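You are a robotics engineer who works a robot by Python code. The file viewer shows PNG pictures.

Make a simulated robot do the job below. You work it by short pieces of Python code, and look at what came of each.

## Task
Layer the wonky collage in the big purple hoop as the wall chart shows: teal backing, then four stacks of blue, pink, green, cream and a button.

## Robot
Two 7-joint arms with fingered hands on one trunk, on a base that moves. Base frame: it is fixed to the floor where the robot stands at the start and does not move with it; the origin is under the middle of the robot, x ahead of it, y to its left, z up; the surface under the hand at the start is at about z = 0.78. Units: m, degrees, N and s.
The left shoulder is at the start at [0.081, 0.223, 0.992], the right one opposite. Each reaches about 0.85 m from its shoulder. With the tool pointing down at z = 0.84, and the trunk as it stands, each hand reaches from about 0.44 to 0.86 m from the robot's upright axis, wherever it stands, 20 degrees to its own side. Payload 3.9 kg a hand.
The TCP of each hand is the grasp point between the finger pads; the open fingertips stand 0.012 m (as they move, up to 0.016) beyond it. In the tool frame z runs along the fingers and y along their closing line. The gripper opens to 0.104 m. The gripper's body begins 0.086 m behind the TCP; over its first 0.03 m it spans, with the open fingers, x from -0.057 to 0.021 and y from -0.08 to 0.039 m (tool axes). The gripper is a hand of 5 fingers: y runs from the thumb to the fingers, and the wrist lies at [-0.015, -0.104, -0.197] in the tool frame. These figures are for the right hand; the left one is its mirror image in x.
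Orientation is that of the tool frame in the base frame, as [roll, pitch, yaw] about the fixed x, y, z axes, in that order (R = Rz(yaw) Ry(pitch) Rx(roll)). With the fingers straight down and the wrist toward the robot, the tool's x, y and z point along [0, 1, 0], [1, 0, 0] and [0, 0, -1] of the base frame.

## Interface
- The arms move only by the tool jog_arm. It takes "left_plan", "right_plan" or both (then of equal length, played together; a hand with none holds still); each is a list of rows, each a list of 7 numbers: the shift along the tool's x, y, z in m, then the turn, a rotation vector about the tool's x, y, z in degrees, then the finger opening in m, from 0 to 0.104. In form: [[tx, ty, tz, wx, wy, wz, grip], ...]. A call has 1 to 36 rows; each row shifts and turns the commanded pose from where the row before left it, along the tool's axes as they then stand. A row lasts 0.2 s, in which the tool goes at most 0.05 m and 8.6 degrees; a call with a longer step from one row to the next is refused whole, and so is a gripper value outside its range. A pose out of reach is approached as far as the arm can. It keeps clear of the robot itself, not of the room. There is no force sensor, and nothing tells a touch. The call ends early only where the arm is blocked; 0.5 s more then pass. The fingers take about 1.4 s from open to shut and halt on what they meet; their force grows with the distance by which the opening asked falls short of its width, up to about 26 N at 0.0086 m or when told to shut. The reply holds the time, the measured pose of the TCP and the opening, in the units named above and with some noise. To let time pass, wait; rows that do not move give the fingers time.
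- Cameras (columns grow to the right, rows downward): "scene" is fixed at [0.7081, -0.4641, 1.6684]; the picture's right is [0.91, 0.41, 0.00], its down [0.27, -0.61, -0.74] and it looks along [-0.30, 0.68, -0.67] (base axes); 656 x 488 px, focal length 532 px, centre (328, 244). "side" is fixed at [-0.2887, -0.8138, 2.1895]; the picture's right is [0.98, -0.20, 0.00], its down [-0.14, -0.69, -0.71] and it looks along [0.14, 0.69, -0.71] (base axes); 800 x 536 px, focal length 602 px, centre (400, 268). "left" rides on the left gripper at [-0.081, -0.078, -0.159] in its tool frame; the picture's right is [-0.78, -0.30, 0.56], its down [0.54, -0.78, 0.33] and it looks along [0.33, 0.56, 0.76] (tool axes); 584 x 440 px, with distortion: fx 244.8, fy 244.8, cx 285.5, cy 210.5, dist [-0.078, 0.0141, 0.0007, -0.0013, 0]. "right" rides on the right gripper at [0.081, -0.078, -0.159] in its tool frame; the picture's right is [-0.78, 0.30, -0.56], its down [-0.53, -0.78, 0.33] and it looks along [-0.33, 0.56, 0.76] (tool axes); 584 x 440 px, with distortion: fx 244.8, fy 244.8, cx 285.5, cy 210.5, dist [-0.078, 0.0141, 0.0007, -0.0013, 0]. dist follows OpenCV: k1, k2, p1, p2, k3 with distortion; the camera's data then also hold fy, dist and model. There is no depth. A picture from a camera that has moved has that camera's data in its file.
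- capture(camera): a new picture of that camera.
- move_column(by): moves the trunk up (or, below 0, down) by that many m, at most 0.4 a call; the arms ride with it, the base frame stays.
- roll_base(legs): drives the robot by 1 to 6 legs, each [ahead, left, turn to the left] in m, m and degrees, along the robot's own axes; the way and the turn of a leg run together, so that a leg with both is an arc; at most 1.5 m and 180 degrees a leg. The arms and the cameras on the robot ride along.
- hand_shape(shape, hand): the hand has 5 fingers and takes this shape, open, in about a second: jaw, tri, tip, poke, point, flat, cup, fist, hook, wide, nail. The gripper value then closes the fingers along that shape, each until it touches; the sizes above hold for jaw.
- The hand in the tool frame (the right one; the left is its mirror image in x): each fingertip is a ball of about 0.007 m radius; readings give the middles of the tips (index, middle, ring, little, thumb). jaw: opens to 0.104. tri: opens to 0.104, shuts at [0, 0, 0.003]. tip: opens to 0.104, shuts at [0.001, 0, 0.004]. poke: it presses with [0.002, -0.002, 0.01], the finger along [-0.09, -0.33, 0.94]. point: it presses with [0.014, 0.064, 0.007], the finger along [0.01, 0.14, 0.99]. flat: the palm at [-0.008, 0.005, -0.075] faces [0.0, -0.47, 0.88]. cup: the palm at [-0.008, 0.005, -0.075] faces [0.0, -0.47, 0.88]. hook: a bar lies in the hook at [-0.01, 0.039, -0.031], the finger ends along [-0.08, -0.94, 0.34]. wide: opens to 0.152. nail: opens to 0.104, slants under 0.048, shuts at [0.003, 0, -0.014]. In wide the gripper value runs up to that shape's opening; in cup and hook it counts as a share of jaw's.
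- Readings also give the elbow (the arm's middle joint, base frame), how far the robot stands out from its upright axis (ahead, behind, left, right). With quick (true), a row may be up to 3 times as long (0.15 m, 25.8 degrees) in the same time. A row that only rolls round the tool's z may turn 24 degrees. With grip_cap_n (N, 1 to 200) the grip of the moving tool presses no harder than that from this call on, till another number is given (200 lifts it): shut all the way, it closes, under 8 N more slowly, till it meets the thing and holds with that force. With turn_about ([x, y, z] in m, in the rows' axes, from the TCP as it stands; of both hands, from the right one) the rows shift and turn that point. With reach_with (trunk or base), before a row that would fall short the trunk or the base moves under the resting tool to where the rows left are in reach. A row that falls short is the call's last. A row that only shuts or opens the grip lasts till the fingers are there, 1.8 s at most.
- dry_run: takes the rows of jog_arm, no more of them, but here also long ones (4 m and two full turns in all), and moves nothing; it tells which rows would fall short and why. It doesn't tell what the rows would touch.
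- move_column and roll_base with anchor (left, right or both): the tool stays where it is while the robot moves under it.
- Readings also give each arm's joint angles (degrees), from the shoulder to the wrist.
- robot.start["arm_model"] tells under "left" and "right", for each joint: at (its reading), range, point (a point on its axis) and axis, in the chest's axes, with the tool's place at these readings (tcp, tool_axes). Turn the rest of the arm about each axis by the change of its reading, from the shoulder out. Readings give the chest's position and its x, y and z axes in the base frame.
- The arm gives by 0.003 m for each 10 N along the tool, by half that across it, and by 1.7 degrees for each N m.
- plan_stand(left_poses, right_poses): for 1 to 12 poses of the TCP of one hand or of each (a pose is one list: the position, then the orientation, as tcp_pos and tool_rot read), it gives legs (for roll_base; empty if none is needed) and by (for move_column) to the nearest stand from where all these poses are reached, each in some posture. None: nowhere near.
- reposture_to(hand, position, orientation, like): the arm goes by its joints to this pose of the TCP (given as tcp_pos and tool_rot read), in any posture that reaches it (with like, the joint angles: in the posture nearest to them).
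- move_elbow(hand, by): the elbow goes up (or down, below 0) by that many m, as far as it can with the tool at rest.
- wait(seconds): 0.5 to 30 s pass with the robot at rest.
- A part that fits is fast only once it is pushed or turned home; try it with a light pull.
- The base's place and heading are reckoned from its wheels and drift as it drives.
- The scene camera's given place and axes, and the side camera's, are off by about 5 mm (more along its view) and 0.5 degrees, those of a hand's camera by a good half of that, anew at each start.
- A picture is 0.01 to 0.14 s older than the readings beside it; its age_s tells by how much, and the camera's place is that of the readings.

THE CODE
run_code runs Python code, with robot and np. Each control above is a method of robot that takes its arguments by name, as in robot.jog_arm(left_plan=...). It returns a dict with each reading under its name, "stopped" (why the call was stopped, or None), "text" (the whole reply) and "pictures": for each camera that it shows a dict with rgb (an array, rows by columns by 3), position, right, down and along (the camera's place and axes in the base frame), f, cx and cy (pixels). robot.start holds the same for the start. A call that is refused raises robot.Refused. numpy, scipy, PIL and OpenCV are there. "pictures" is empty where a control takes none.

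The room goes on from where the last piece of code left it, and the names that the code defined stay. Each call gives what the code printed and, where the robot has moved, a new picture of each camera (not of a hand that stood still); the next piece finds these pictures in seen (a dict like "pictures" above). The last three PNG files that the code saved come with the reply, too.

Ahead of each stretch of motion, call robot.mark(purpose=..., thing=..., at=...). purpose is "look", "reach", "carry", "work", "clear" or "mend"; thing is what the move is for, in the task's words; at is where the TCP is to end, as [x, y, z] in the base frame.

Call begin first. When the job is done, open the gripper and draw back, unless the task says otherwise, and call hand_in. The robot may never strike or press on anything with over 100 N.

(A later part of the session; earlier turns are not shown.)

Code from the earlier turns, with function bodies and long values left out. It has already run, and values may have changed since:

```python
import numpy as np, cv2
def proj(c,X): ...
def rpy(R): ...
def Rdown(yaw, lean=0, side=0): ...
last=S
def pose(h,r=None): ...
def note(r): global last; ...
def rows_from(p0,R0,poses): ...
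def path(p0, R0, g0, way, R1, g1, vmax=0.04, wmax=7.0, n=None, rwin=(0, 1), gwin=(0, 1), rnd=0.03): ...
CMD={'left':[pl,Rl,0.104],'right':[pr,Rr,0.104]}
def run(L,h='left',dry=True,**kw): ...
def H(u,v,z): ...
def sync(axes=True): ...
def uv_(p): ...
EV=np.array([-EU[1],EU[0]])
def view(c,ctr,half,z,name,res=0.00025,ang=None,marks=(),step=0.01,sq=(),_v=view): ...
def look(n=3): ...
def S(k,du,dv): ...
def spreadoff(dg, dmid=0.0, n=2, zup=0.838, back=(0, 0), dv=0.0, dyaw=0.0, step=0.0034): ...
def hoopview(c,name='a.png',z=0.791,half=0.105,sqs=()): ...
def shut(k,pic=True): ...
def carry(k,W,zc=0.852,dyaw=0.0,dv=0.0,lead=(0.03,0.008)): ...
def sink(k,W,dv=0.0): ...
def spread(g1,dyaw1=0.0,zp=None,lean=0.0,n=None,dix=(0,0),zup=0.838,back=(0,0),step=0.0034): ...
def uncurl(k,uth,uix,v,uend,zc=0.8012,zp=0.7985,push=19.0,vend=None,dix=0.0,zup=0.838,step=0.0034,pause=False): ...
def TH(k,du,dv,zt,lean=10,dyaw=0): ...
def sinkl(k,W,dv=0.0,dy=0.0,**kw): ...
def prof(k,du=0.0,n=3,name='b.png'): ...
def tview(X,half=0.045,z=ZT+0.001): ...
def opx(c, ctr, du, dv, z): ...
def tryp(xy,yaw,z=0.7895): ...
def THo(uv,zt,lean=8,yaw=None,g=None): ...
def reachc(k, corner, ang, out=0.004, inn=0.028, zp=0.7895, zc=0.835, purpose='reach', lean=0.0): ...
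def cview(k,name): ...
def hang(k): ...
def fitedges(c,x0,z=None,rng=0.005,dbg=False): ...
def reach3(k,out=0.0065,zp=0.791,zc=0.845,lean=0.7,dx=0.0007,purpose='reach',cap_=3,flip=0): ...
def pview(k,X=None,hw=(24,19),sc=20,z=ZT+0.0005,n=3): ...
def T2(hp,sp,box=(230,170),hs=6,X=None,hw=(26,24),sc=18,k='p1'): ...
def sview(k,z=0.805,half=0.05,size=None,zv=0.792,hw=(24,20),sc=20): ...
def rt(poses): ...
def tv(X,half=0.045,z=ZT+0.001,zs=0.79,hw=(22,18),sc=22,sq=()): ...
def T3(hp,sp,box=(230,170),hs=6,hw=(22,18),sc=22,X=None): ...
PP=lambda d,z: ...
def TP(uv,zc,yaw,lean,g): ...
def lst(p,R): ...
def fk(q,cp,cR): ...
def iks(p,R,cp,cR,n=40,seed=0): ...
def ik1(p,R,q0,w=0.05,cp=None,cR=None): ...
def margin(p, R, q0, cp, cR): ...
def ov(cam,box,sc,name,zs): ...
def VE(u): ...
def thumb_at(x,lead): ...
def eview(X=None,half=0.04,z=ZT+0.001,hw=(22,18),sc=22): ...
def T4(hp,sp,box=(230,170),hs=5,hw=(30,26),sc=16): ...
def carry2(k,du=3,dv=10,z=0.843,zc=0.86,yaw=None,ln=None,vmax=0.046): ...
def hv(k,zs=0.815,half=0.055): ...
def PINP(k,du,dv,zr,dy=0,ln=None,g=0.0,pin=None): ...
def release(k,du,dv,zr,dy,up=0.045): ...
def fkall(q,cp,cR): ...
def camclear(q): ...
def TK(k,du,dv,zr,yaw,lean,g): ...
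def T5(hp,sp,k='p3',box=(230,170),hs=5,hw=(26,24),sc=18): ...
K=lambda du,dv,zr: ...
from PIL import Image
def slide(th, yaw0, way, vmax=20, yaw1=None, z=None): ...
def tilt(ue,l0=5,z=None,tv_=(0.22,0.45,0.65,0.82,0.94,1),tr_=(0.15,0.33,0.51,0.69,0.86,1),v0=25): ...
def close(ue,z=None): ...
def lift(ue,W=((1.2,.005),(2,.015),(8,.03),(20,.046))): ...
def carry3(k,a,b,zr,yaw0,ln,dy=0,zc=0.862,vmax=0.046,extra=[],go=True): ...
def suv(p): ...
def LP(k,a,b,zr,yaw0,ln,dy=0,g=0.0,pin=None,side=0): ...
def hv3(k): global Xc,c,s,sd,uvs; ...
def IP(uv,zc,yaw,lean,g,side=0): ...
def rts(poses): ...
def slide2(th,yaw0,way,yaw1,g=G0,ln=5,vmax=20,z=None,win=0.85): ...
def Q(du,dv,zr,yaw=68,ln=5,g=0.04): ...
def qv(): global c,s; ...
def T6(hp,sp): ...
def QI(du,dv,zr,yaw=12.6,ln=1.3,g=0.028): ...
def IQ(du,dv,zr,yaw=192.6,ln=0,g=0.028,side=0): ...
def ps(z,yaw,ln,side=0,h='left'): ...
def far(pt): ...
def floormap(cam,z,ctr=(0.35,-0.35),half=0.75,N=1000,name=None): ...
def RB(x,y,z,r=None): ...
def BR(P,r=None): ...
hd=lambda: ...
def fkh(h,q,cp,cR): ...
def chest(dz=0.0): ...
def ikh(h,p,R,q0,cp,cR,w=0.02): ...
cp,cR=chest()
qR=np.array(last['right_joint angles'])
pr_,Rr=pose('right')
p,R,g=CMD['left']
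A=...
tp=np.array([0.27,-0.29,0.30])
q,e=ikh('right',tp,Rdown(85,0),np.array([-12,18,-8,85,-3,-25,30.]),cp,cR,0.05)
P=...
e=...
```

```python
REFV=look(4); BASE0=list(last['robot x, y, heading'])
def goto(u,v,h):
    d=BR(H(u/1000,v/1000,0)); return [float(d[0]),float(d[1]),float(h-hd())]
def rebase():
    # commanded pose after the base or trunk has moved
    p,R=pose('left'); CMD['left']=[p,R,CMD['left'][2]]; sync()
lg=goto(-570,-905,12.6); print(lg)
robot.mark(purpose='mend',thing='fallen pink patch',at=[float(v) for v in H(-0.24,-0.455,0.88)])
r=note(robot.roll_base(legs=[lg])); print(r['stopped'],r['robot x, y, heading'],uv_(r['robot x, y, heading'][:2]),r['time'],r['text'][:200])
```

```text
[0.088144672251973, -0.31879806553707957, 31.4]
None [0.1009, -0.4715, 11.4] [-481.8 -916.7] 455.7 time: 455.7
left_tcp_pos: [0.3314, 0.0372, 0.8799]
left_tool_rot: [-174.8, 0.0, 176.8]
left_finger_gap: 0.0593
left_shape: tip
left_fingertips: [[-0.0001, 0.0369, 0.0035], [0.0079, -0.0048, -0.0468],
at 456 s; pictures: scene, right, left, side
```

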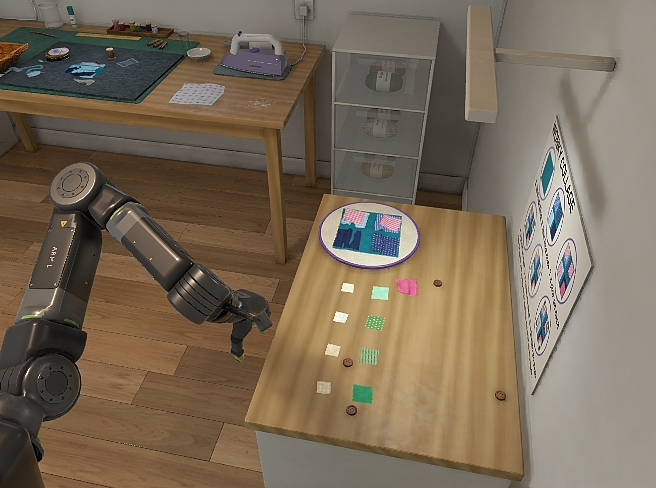

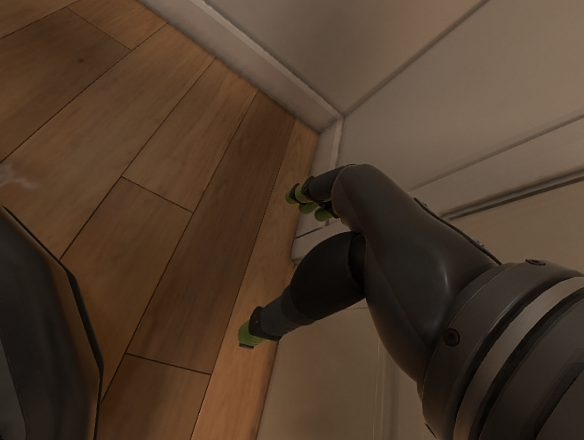

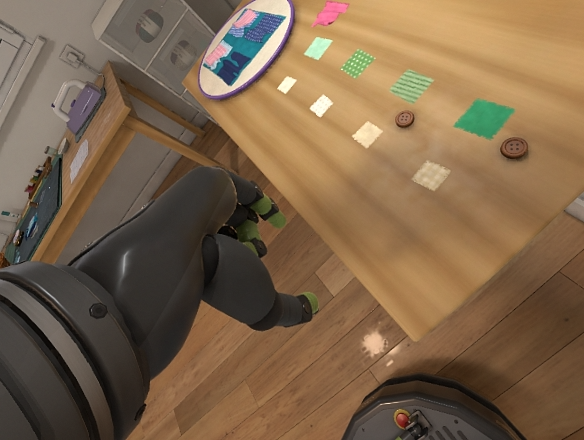

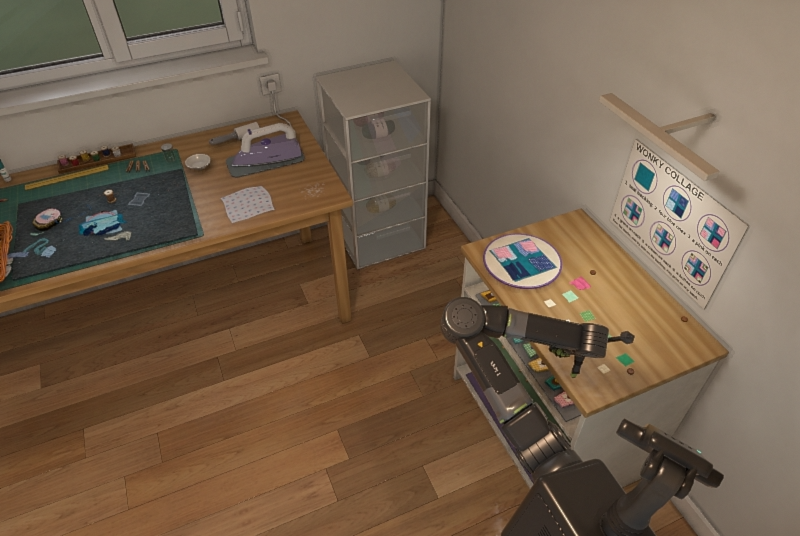

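```python
rebase(); p,R,g=CMD['left']
L=path(p,R,g,[RB(0.16,0.57,0.86),RB(0.14,0.50,0.55),RB(0.18,0.32,0.22)],Rdown(hd()+175,-25),0.104,vmax=0.048,n=26,rnd=0.1)
print(rts(L)); print([BR(q[0]).round(2).tolist() for q in L[::3]])
robot.mark(purpose='mend',thing='fallen pink patch',at=[float(v) for v in L[-1][0]])
LD=L; run(L[:10]); print(last['left_joint angles'],BR(last['left_elbow']).round(3),last['stands out'])
```

```text
sync: cmd-mine mm [-0.8  0.1 -1.4] meas-cmd [ 0.8 -0.1  1.4] rpy [-174.87   -0.06  176.82]
OK
[[0.31, 0.46, 0.88], [0.26, 0.5, 0.87], [0.18, 0.55, 0.84], [0.15, 0.54, 0.73], [0.14, 0.51, 0.6], [0.15, 0.46, 0.48], [0.16, 0.41, 0.38], [0.17, 0.36, 0.29], [0.18, 0.33, 0.23]]
t 458.2 stop None tcp [0.1416 0.0883 0.7294] err [-1.   0.   0.1] rot [-167.9, 0.4, 180.0] gap 0.0763 ix [0.0, 45.0, 3.3] mid [7.9, -4.8, -46.8] th [0.6, -44.9, 3.5]
[88.4, 141.1, -97.8, 137.2, 58.6, -63.9, 85.2] [-0.155  0.442  1.057] [0.346, 0.441, 0.603, 0.36]
at 458 s; pictures: scene, left, side
```

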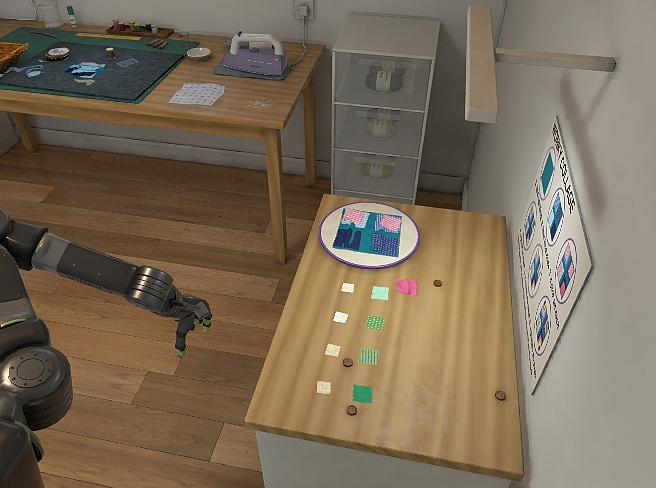

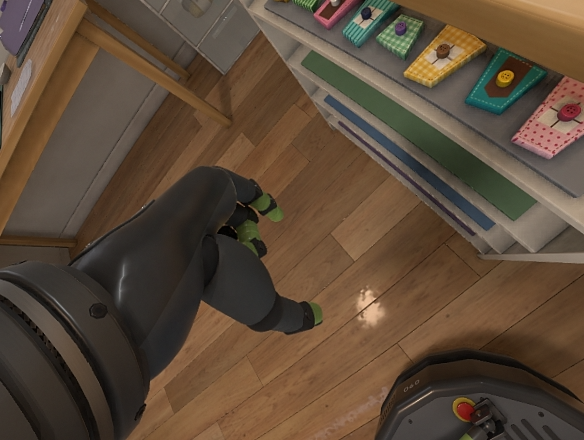

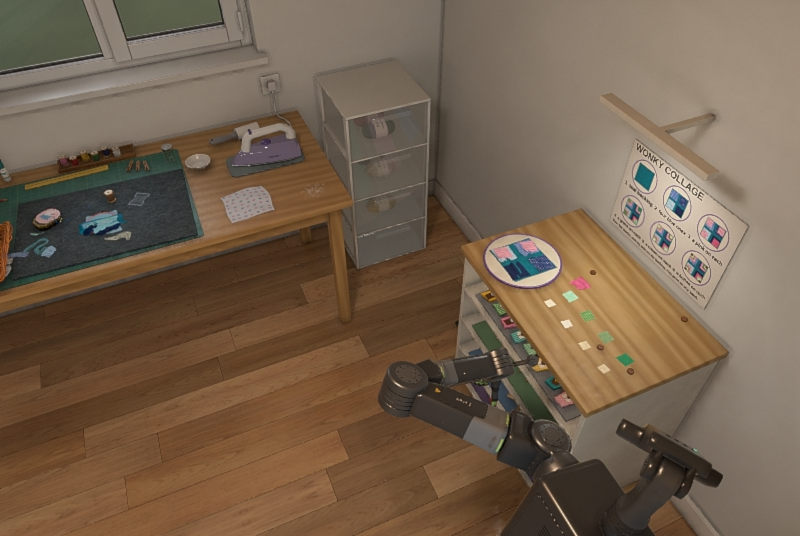

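```python
qL=np.array(last['left_joint angles']); tp=np.array([0.18,0.32,0.22]); Rr=Rdown(175,-25)
for q0 in ([4,17,-24,58,-3,-48,119],[14,28,-57,58,10,-47,141],[30,32,-95,58,23,-42,163]):
    q,e=ikh('left',tp,Rr,np.array(q0,float),cp,cR,0.05); print(q.round(),round(e,2))
    P=[]
    for t in np.linspace(0,1,11):
        J,p_,R_=fkh('left',qL+(q-qL)*t,cp,cR); P.append([J[3],J[5],p_,p_+R_@[-0.081,-0.078,-0.159]])
    P=np.array(P); print(' tcp',P[:,2].round(2).tolist()); print(' max x',P[...,0].max(0).round(2),'max y',P[...,1].max(0).round(2))
```

```text
[ -4.  23. -25.  61.   2. -40. 114.] 0.02
 tcp [[0.16, 0.54, 0.73], [0.21, 0.59, 0.74], [0.28, 0.61, 0.73], [0.36, 0.61, 0.7], [0.42, 0.59, 0.65], [0.45, 0.55, 0.59], [0.47, 0.51, 0.52], [0.45, 0.46, 0.44], [0.39, 0.42, 0.35], [0.3, 0.37, 0.28], [0.18, 0.32, 0.22]]
 max x [0.13 0.38 0.47 0.47] max y [0.55 0.52 0.61 0.5 ]
[  8.  35. -58.  61.   9. -38. 140.] 0.01
 tcp [[0.16, 0.54, 0.73], [0.2, 0.58, 0.73], [0.25, 0.61, 0.71], [0.3, 0.62, 0.67], [0.34, 0.61, 0.62], [0.37, 0.59, 0.56], [0.38, 0.55, 0.49], [0.37, 0.5, 0.41], [0.33, 0.45, 0.34], [0.27, 0.39, 0.27], [0.18, 0.32, 0.22]]
 max x [0.13 0.33 0.38 0.42] max y [0.55 0.53 0.62 0.52]
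[ 25.  38. -95.  61.  13. -35. 167.] 0.03
 tcp [[0.16, 0.54, 0.73], [0.19, 0.58, 0.71], [0.22, 0.6, 0.68], [0.25, 0.61, 0.64], [0.28, 0.61, 0.59], [0.3, 0.6, 0.52], [0.31, 0.57, 0.46], [0.3, 0.52, 0.39], [0.27, 0.47, 0.32], [0.23, 0.4, 0.27], [0.18, 0.32, 0.22]]
 max x [0.15 0.28 0.31 0.38] max y [0.55 0.53 0.61 0.54]
at 458 s; pictures: none, as the robot has not moved
```

```python
res=[]
for tp in ([0.0,0.42,0.24],[0.05,0.42,0.24],[-0.05,0.45,0.25],[0.0,0.45,0.3]):
  for yw in (150,175):
    for q0 in ([-15,35,-40,55,5,-40,120],[0,42,-70,55,10,-38,135],[15,45,-95,55,13,-35,150]):
        Rr=Rdown(yw,-25); q,e=ikh('left',np.array(tp),Rr,np.array(q0,float),cp,cR,0.05)
        P=[]
        for t in np.linspace(0,1,11):
            J,p_,R_=fkh('left',qL+(q-qL)*t,cp,cR); P.append([J[3],J[5],p_,p_+R_@[-0.081,-0.078,-0.159]])
        P=np.array(P); a=P[0,2]; d=(np.array(tp)-a); d/=np.linalg.norm(d); dev=np.linalg.norm(np.cross(P[:,2]-a,d),axis=1).max()
        res.append((tp,yw,q)); print(len(res)-1,tp,yw,q.round(),round(e,1),'max x',P[...,0].max(0).round(2),'dev',round(dev,2))
```

```text
0 [0.0, 0.42, 0.24] 150 [-22.  34. -26.  56. -15. -11. 116.] 0.1 max x [0.1  0.32 0.42 0.41] dev 0.32
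1 [0.0, 0.42, 0.24] 150 [-18.  39. -39.  56. -30. -14. 143.] 0.3 max x [0.1  0.3  0.39 0.39] dev 0.3
2 [0.0, 0.42, 0.24] 150 [ -9.  45. -64.  56. -40. -20. 171.] 0.4 max x [0.1  0.26 0.34 0.36] dev 0.27
3 [0.0, 0.42, 0.24] 175 [-23.  33. -24.  58.  -3. -17. 127.] 0.1 max x [0.1  0.32 0.41 0.42] dev 0.31
4 [0.0, 0.42, 0.24] 175 [-18.  40. -41.  58. -14. -18. 153.] 0.2 max x [0.1  0.29 0.38 0.39] dev 0.29
5 [0.0, 0.42, 0.24] 175 [-12.  43. -56.  58. -20. -20. 171.] 0.3 max x [0.1  0.27 0.34 0.37] dev 0.27
6 [0.05, 0.42, 0.24] 150 [-15.  39. -36.  59.  -7. -16. 117.] 0.0 max x [0.11 0.31 0.39 0.4 ] dev 0.29
7 [0.05, 0.42, 0.24] 150 [ -9.  44. -53.  59. -18. -18. 142.] 0.1 max x [0.1  0.28 0.36 0.38] dev 0.27
8 [0.05, 0.42, 0.24] 150 [  3.  48. -79.  59. -27. -22. 169.] 0.2 max x [0.11 0.24 0.31 0.34] dev 0.24
9 [0.05, 0.42, 0.24] 175 [-17.  37. -30.  60.   4. -22. 126.] 0.0 max x [0.11 0.32 0.4  0.41] dev 0.29
10 [0.05, 0.42, 0.24] 175 [-10.  44. -51.  60.  -4. -22. 151.] 0.1 max x [0.1  0.29 0.35 0.39] dev 0.26
11 [0.05, 0.42, 0.24] 175 [ -1.  47. -70.  60. -10. -23. 171.] 0.2 max x [0.11 0.26 0.31 0.36] dev 0.24
12 [-0.05, 0.45, 0.25] 150 [-27.  32. -16.  50. -13.  -2. 106.] 0.1 max x [0.1  0.33 0.44 0.42] dev 0.34
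13 [-0.05, 0.45, 0.25] 150 [-27.  32. -17.  50. -19.  -2. 113.] 0.3 max x [0.1  0.33 0.44 0.42] dev 0.35
14 [-0.05, 0.45, 0.25] 150 [-24.  38. -33.  51. -63.  -8. 171.] 1.2 max x [0.1  0.3  0.43 0.4 ] dev 0.34
15 [-0.05, 0.45, 0.25] 175 [-27.  33. -19.  52.  -2.  -8. 123.] 0.1 max x [0.1  0.33 0.42 0.42] dev 0.33
16 [-0.05, 0.45, 0.25] 175 [-26.  35. -24.  52. -13.  -9. 139.] 0.2 max x [0.1  0.32 0.42 0.41] dev 0.33
17 [-0.05, 0.45, 0.25] 175 [-23.  39. -35.  52. -30. -11. 165.] 0.4 max x [0.1 0.3 0.4 0.4] dev 0.32
18 [0.0, 0.45, 0.3] 150 [-33.  46. -24.  73. -10. -16. 120.] 0.1 max x [0.09 0.29 0.37 0.38] dev 0.27
19 [0.0, 0.45, 0.3] 150 [-26.  53. -42.  73. -27. -19. 149.] 0.2 max x [0.09 0.26 0.34 0.36] dev 0.25
20 [0.0, 0.45, 0.3] 150 [-14.  58. -64.  73. -35. -24. 171.] 0.3 max x [0.09 0.23 0.3  0.33] dev 0.23
21 [0.0, 0.45, 0.3] 175 [-34.  44. -21.  74.   2. -21. 130.] 0.1 max x [0.09 0.3  0.37 0.39] dev 0.27
22 [0.0, 0.45, 0.3] 175 [-26.  52. -40.  74. -12. -22. 158.] 0.1 max x [0.09 0.27 0.33 0.36] dev 0.24
23 [0.0, 0.45, 0.3] 175 [-20.  55. -52.  74. -17. -24. 171.] 0.2 max x [0.09 0.25 0.31 0.35] dev 0.23
at 458 s; pictures: none, as the robot has not moved
```

```python
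r=note(robot.roll_base(legs=[[0,0,25]])); print(r['stopped'],r['robot x, y, heading'])
tp=np.array([0.17,0.32,0.22]); q,e=ikh('left',tp,Rdown(170,-25),np.array([2,27,-40,60,5,-40,122.]),cp,cR,0.05); print(q.round(),e)
robot.mark(purpose='mend',thing='fallen pink patch',at=[float(v) for v in RB(*tp)])
try:
    r=note(robot.reposture_to(hand='left',position=[float(v) for v in RB(*tp)],orientation=[float(v) for v in rpy(Rdown(hd()+170,-25))],like=[float(v) for v in q]))
    print(r['stopped'],r['left_joint angles'],BR(r['left_tcp_pos']).round(3),BR(r['left_elbow']).round(3),r['stands out'],r['time'])
except robot.Refused as e: print('refused',e)
```

```text
None [0.1004, -0.4716, 37.0]
[ -1.  30. -39.  61.   3. -38. 123.] 0.0072892113071800334
None [-1.4, 29.8, -38.7, 62.3, 3.3, -37.8, 123.0] [0.169 0.32  0.22 ] [0.017 0.373 0.708] [0.346, 0.441, 0.452, 0.36] 464.9
at 465 s; pictures: scene, right, left, side
```

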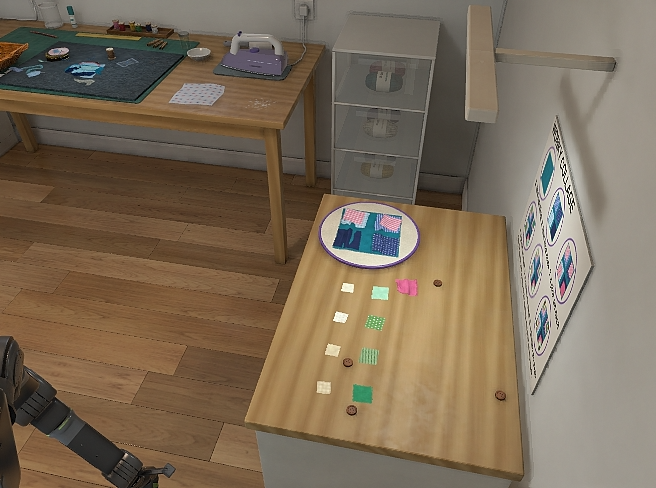

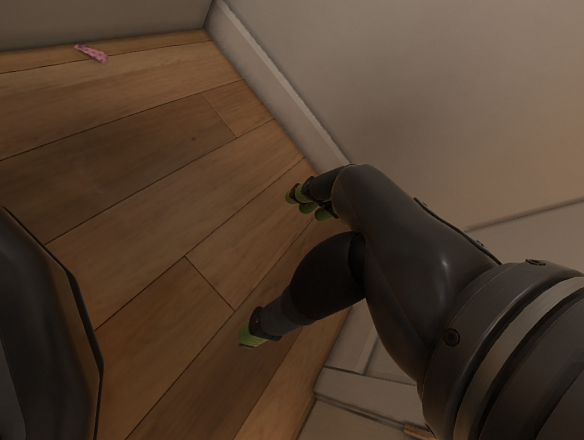

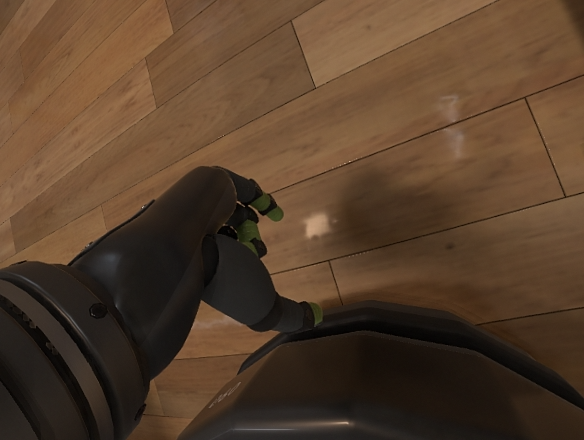

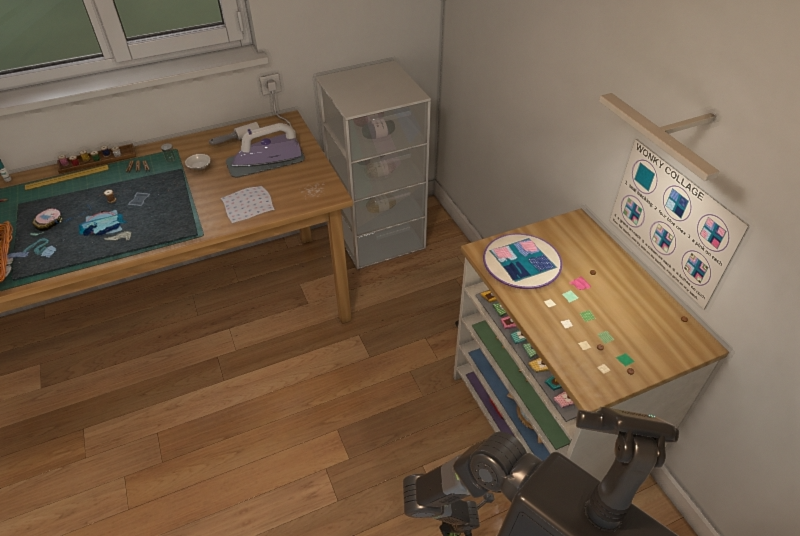

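```python
print(last['trunk travel left (down, up)'])
robot.mark(purpose='mend',thing='fallen pink patch',at=[float(v) for v in RB(0.17,0.32,0.095)])
r=note(robot.move_column(by=last['trunk travel left (down, up)'][0]))
print(r['stopped'],r['left_joint angles'],BR(r['left_tcp_pos']).round(3),BR(r['left_elbow']).round(3),r['stands out'],r['trunk travel left (down, up)'],BR(r['chest position']).round(4),r['chest axes'],BR(r['right_tcp_pos']).round(3))
J,p_,R_=fkh('left',np.array(r['left_joint angles']),np.array(r['chest position']),np.array(r['chest axes']).T); print('shoulder',BR(J[1]).round(4),'model err',(p_-r['left_tcp_pos']).round(4))
```

```text
[-0.125, 0.267]
None [-7.4, 9.7, 3.9, 78.8, -3.3, -39.1, 85.5] [0.171 0.32  0.097] [-0.029  0.277  0.557] [0.39, 0.467, 0.4, 0.353] [0.0, 0.391] [ 0.1185 -0.0015  0.845 ] [[0.688, 0.5148, -0.5116], [-0.5991, 0.8006, -0.0001], [0.4096, 0.3066, 0.8592]] [ 0.27  -0.292  0.177]
shoulder [0.1522 0.2194 0.8262] model err [0.0007 0.     0.002 ]
at 467 s; pictures: scene, right, left, side
```

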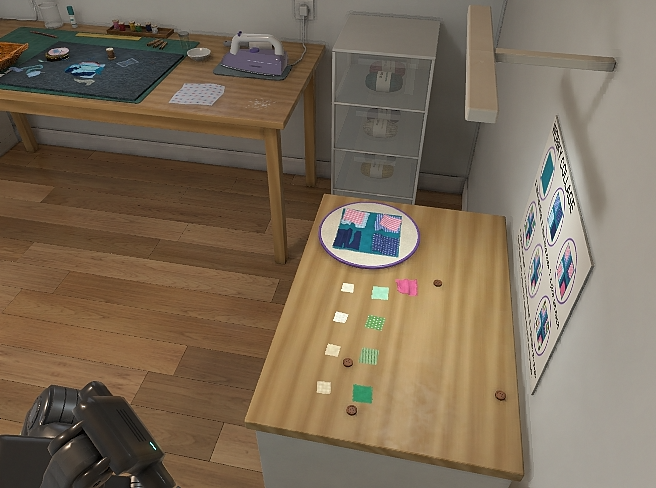

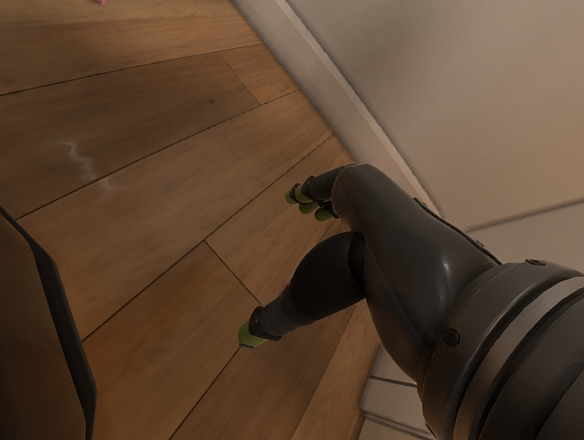

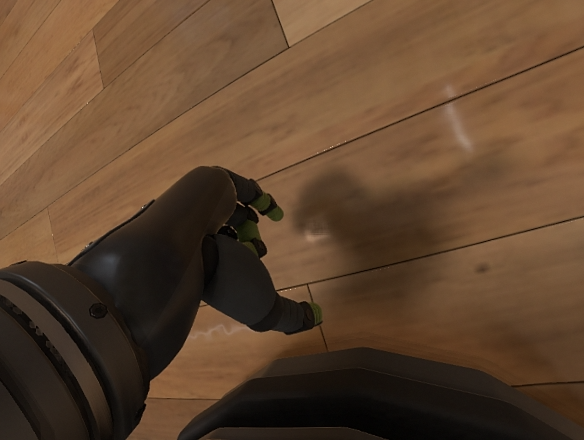

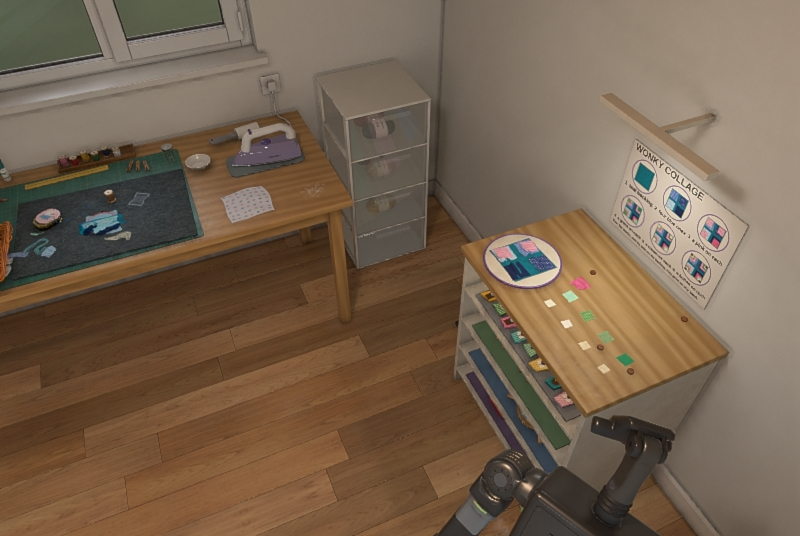

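```python
CMD['left'][2]=float(LD[9][2]); rebase(); p,R,g=CMD['left']
L=path(p,R,g,[RB(0.255,0.25,0.085)],Rdown(hd()+180,-10),0.104,vmax=0.04)
print(len(L),rts(L))
for y_ in (0.29,0.25): print(y_,rts(L+[(RB(0.24,y_,0.02),Rdown(hd()+180,-10),0.104),(RB(0.24,y_,0.012),Rdown(hd()+140,-5),0.02)]))
robot.mark(purpose='mend',thing='fallen pink patch',at=[float(v) for v in H(0.04,-0.66,0.03)])
run(L); print(last['left_joint angles'],BR(last['left_elbow']).round(3),last['stands out'])
```

```text
sync: cmd-mine mm [-1.2 -0.5 -1.7] meas-cmd [1.2 0.5 1.7] rpy [-155.   -0. -153.]
4 OK
0.29 left hand would fall short: row 6 (row 6: the arm would meet the robot's body; short by 0.006 m and 27.0 degrees; no clear posture reaches the last pose from here; with reach_with the robot looks for a place from which the rows are in reach)
left fingertips at the last pose, as now bent (base frame): [[0.12, -0.051, 0.004], [0.109, -0.095, 0.059], [0.093, -0.096, 0.067], [0.082, -0.097, 0.075], [0.115, -0.142, 0.013]
0.25 left hand would fall short: row 5, 6 (row 5: the arm would meet the robot's body; short by 0.043 m and 0.0 degrees; no clear posture reaches the last pose from here; with reach_with the robot looks for a place from which the rows are in reach)
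left fingertips at the last pose, as now bent (base frame): [[0.144, -0.083, 0.004], [0.133, -0.127, 0.059], [0.117, -0.128, 0.067], [0.106, -0.129, 0.075], [0.139, -0.173, 0.0
t 468.4 stop None tcp [ 0.1551 -0.1194  0.0858] err [ 1.5 -0.9  0.8] rot [-170.0, 0.2, -143.0] gap 0.0998 ix [0.1, 54.2, 3.3] mid [7.9, -4.8, -46.8] th [0.3, -59.5, 2.3]
[6.5, 1.9, -10.9, 71.2, -35.1, -58.0, 122.9] [0.038 0.231 0.517] [0.39, 0.467, 0.312, 0.353]
at 468 s; pictures: scene, left, side
```

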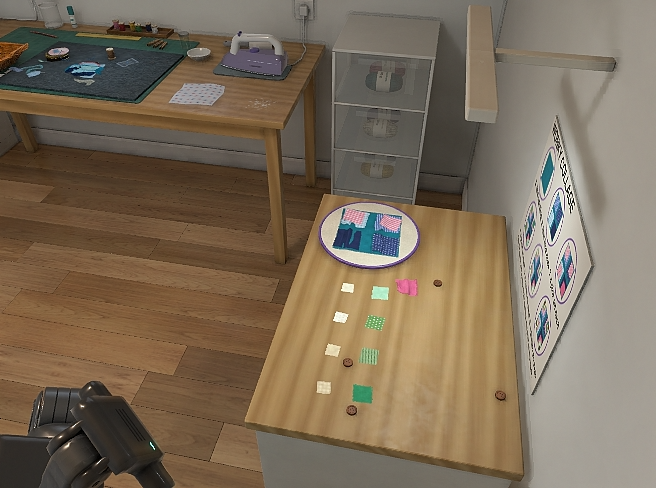

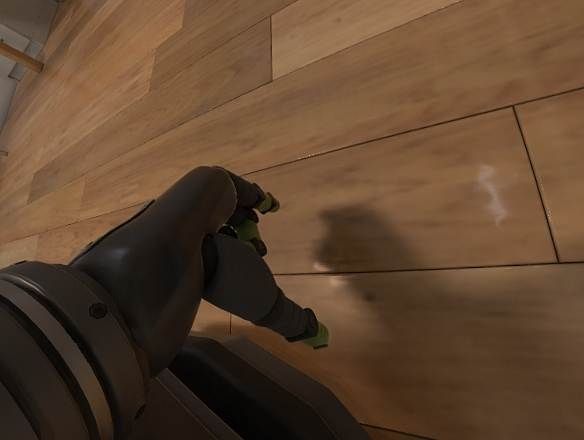

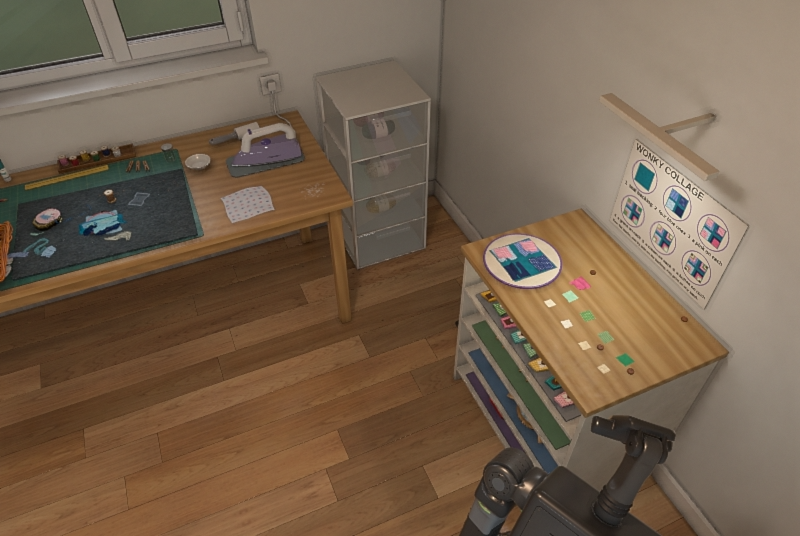

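```python
def fl(x,y,yaw,ln,z=0.011,g=0.02):
    p0,R0,g0=CMD['left']; P=[(RB(x,y,0.06),Rdown(hd()+yaw,ln),g),(RB(x,y,z),Rdown(hd()+yaw,ln),g)]
    t=robot.dry_run(left_plan=rows_from(p0,R0,P))['text']
    return '.' if 'every row is in reach' in t else ('B' if 'meet' in t[:200] else 'r')
for yaw,ln in ((180,-5),(180,-15),(140,-5),(225,-5),(225,-15)):
    print(yaw,ln)
    for x in (0.32,0.27,0.22,0.17,0.12):
        print('  ',x,' '.join(fl(x,y,yaw,ln) for y in (0.44,0.40,0.36,0.32,0.28,0.24)))
```

```text
180 -5
   0.32 r . . . . .
   0.27 . . . . . B
   0.22 . . . . B B
   0.17 . . . B B B
   0.12 . . B B B B
180 -15
   0.32 r . . . . .
   0.27 . . . . . .
   0.22 . . . . . B
   0.17 . . . . B B
   0.12 . . . B B B
140 -5
   0.32 r . . . . .
   0.27 . . . . B B
   0.22 r . . . B B
   0.17 r . . B B B
   0.12 r r B B B B
225 -5
   0.32 r r r r r r
   0.27 r r r . . .
   0.22 r . . . . .
   0.17 . . . . B B
   0.12 . . . B B B
225 -15
   0.32 r r . . . .
   0.27 r . . . . .
   0.22 . . . . . .
   0.17 . . . . . B
   0.12 . . . . B B
at 468 s; pictures: scene, side
```

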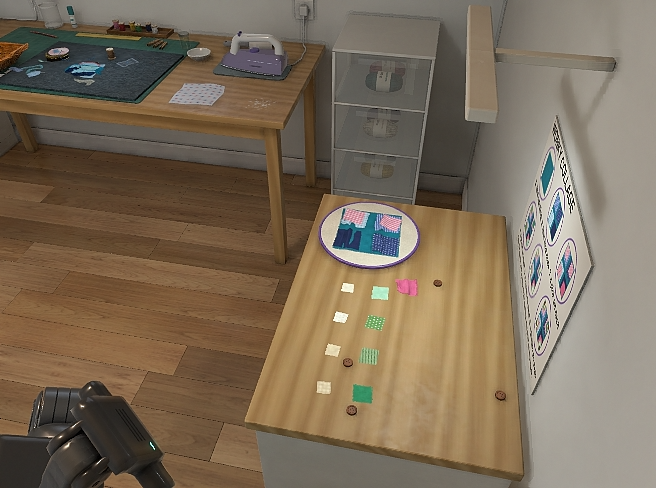

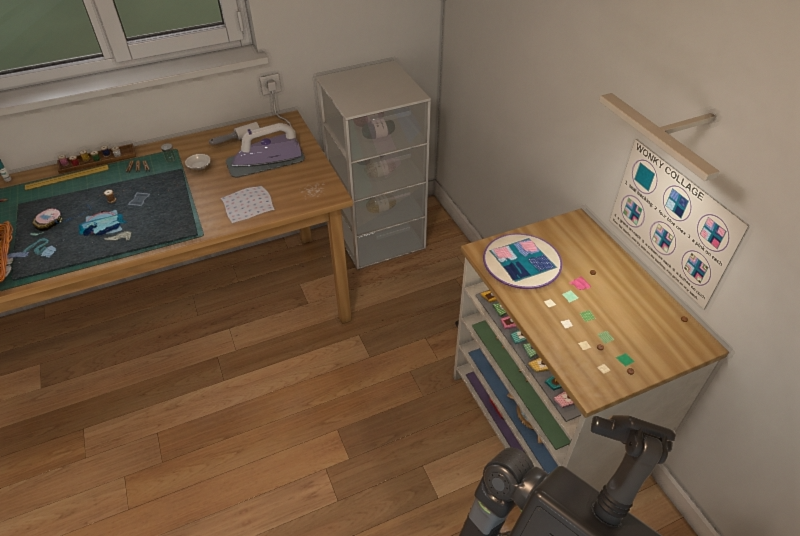

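```python
r=note(robot.roll_base(legs=[[0,0,12.6-hd()],[0.221,-0.046,0]])); print(r['stopped'],r['robot x, y, heading'],uv_(r['robot x, y, heading'][:2]),r['time'])
rebase(); c=look(6); print(uv_(c['tcp']),c['tcp'][2])
XF=np.array(H(0.03,-0.585,0.0)); view(c,XF,0.09,0.002,'a.png',res=0.09/440,marks=[c['tcp']+c['R']@c['tips'][i] for i in (0,4)],step=0.02)
q_=proj(c,XF).astype(int); print(q_); Image.fromarray(np.clip(cv2.resize(c['rgb'][q_[1]-45:q_[1]+45,q_[0]-50:q_[0]+50],None,fx=9,fy=9,interpolation=cv2.INTER_LANCZOS4)*1.5,0,255).astype(np.uint8)).save('c.png')
```

```text
None [0.3306, -0.4725, 12.1] [-257.1 -964.4] 471.7
sync: cmd-mine mm [-1.  -1.1 -0.8] meas-cmd [1.  1.1 0.8] rpy [-169.91   -0.02 -167.85]
[  -7.9 -712.4] 0.08612969566993467
[306 151]
at 472 s; pictures: scene, right, left, side, a.png, c.png
```

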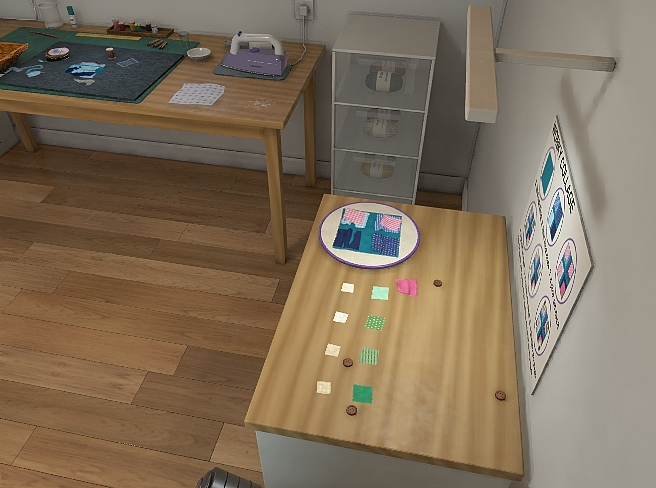

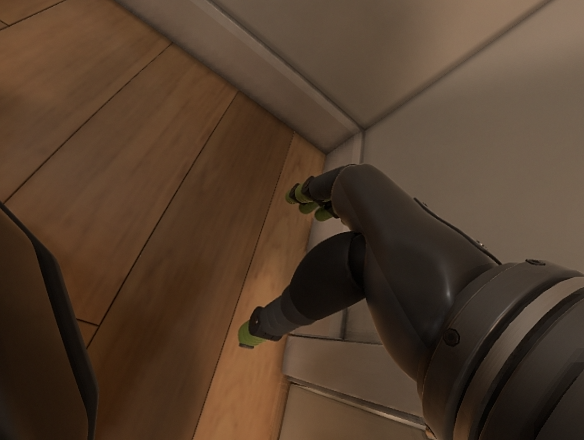

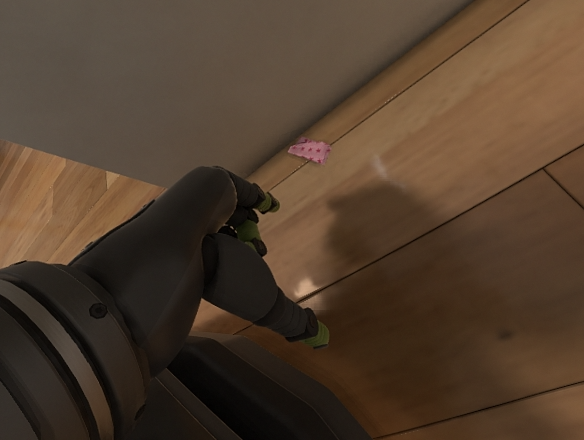

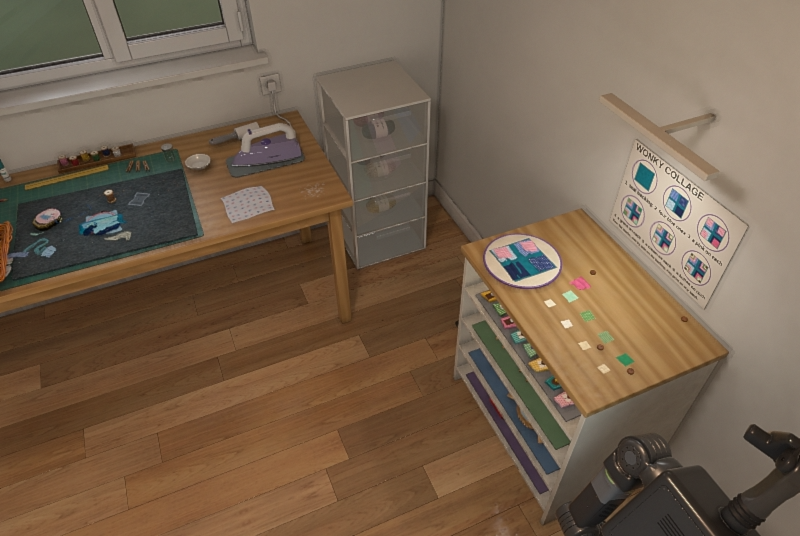

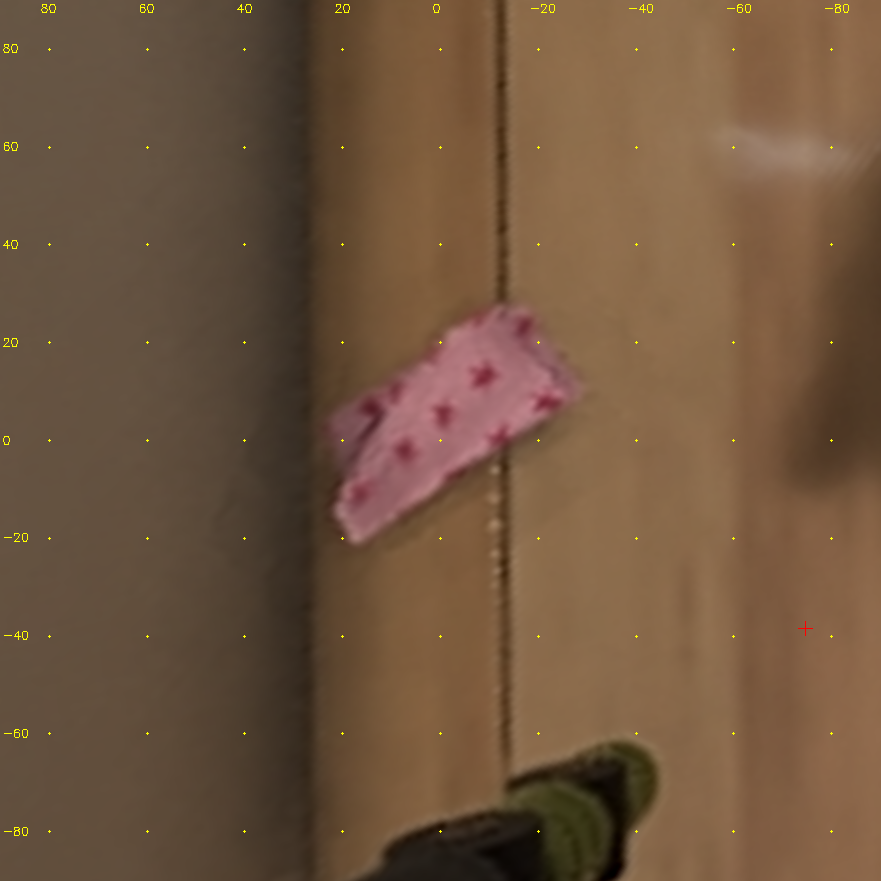

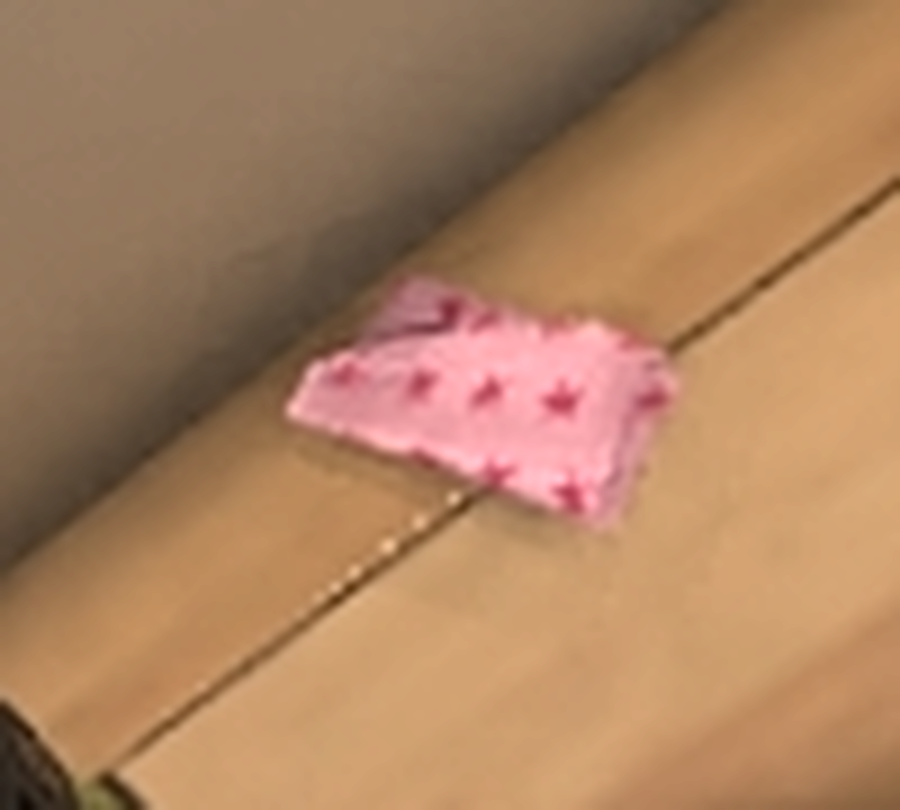

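```python
FV0=c
for yaw,ln in ((213,1),(195,1),(230,1)):
    print(yaw,ln)
    for x in (0.27,0.24,0.21,0.18,0.15):
        print('  ',x,' '.join(fl(x,y,yaw,ln,0.009,0.06) for y in (0.34,0.32,0.30,0.28)))
```

```text
213 1
   0.27 r r r r
   0.24 r r r r
   0.21 . . . .
   0.18 . . . B
   0.15 . B B B
195 1
   0.27 r r r r
   0.24 . . . .
   0.21 . . B B
   0.18 . B B B
   0.15 B B B B
230 1
   0.27 r r r r
   0.24 r r r r
   0.21 r r r r
   0.18 . . . .
   0.15 . . . B
at 472 s; pictures: scene, side
```

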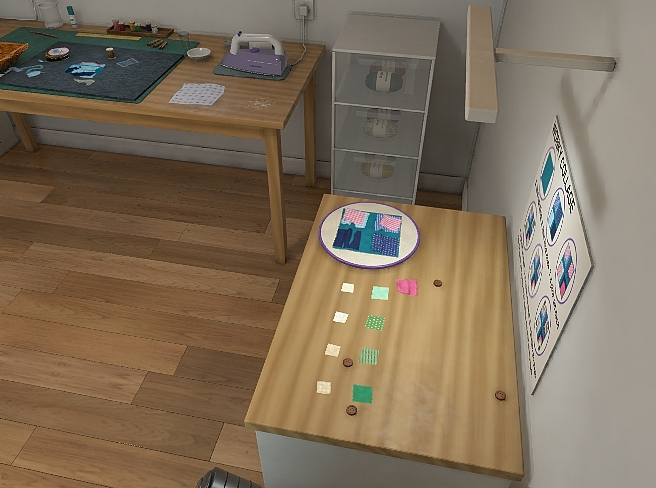

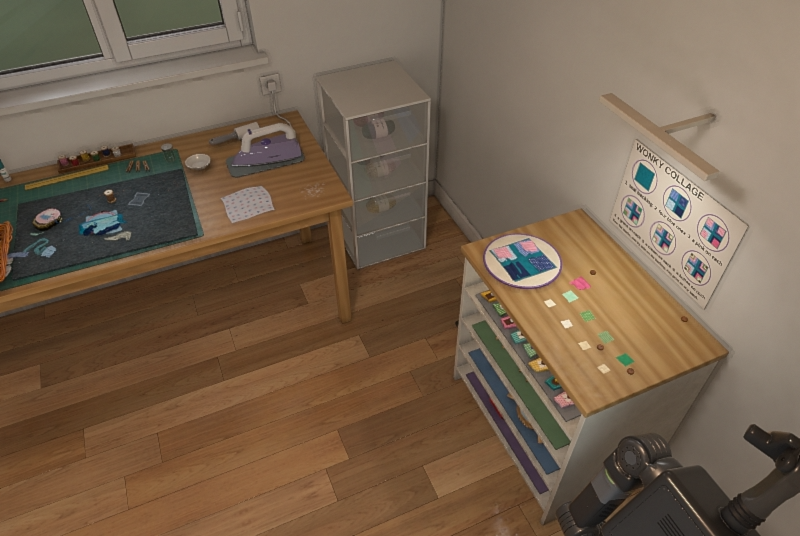

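```python
TI=np.array(last['left_fingertips'][0]); F0=np.array([30.,-585.])
def FI(du,dv,zr,yaw,ln,g=0.104,t=None):
    R=Rdown(yaw,ln); t=TI if t is None else t
    return np.array(H((F0[0]+du)/1000,(F0[1]+dv)/1000,0.007+zr/1000))-R@t,R,g
YF=218
p,R,g=CMD['left']; e=FI(12.5,-17,22,YF,-15)
A=path(p,R,g,[e[0]+[0,0,0.012]-0.012*np.r_[EV,0],e[0]],e[1],0.104,vmax=0.03)
print(len(A),rts(A+[FI(12.5,-14.5,2,YF,-15),FI(5,-45,2,YF,-15),FI(-82,-83,2,YF,-15)]))
robot.mark(purpose='mend',thing='fallen pink patch',at=[float(v) for v in FI(12.5,-14.5,2,YF,-15)[0]])
run(A); print(last['left_joint angles'],BR(last['left_elbow']).round(3),last['stands out'])
def fv(du=0,dv=0,half=0.05,z=0.002):
    global c
    c=look(6); X=np.array(H((F0[0]+du)/1000,(F0[1]+dv)/1000,0)); tp=[c['tcp']+c['R']@c['tips'][i] for i in (0,4)]
    c2=dict(c); c2['rgb']=np.clip(c['rgb']*1.4,0,255).astype(np.uint8)
    view(c2,X,half,z,'a.png',res=half/440,marks=tp); q_=proj(c,X).astype(int); global FBOX; FBOX=(q_[0]-55,q_[1]-55)
    Image.fromarray(cv2.resize(c2['rgb'][FBOX[1]:FBOX[1]+110,FBOX[0]:FBOX[0]+110],None,fx=8,fy=8,interpolation=cv2.INTER_LANCZOS4)).save('c.png')
    print('index',uv_(tp[0])-F0,round(tp[0][2]*1000-7,1),'thumb',uv_(tp[1])-F0,round(tp[1][2]*1000-7,1),'cam',uv_(c['position'])-F0,round(c['position'][2],3),FBOX)
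fv()
```

```text
6 OK
t 473.2 stop None tcp [ 0.5834 -0.0969  0.0464] err [1.3 0.4 0.2] rot [-164.9, -0.1, -142.0] gap 0.0998 ix [0.1, 54.2, 3.3] mid [7.9, -4.8, -46.8] th [0.3, -59.5, 2.3]
[26.5, 8.0, -9.0, 47.4, -13.0, -55.5, 133.6] [0.146 0.264 0.5  ] [0.391, 0.467, 0.375, 0.353]
index [ 14.7 -16.6] 22.3 thumb [  63.  -114.9] 52.9 cam [124.5 -56.6] 0.22 (np.int64(219), np.int64(140))
at 473 s; pictures: scene, left, side, a.png, c.png
```

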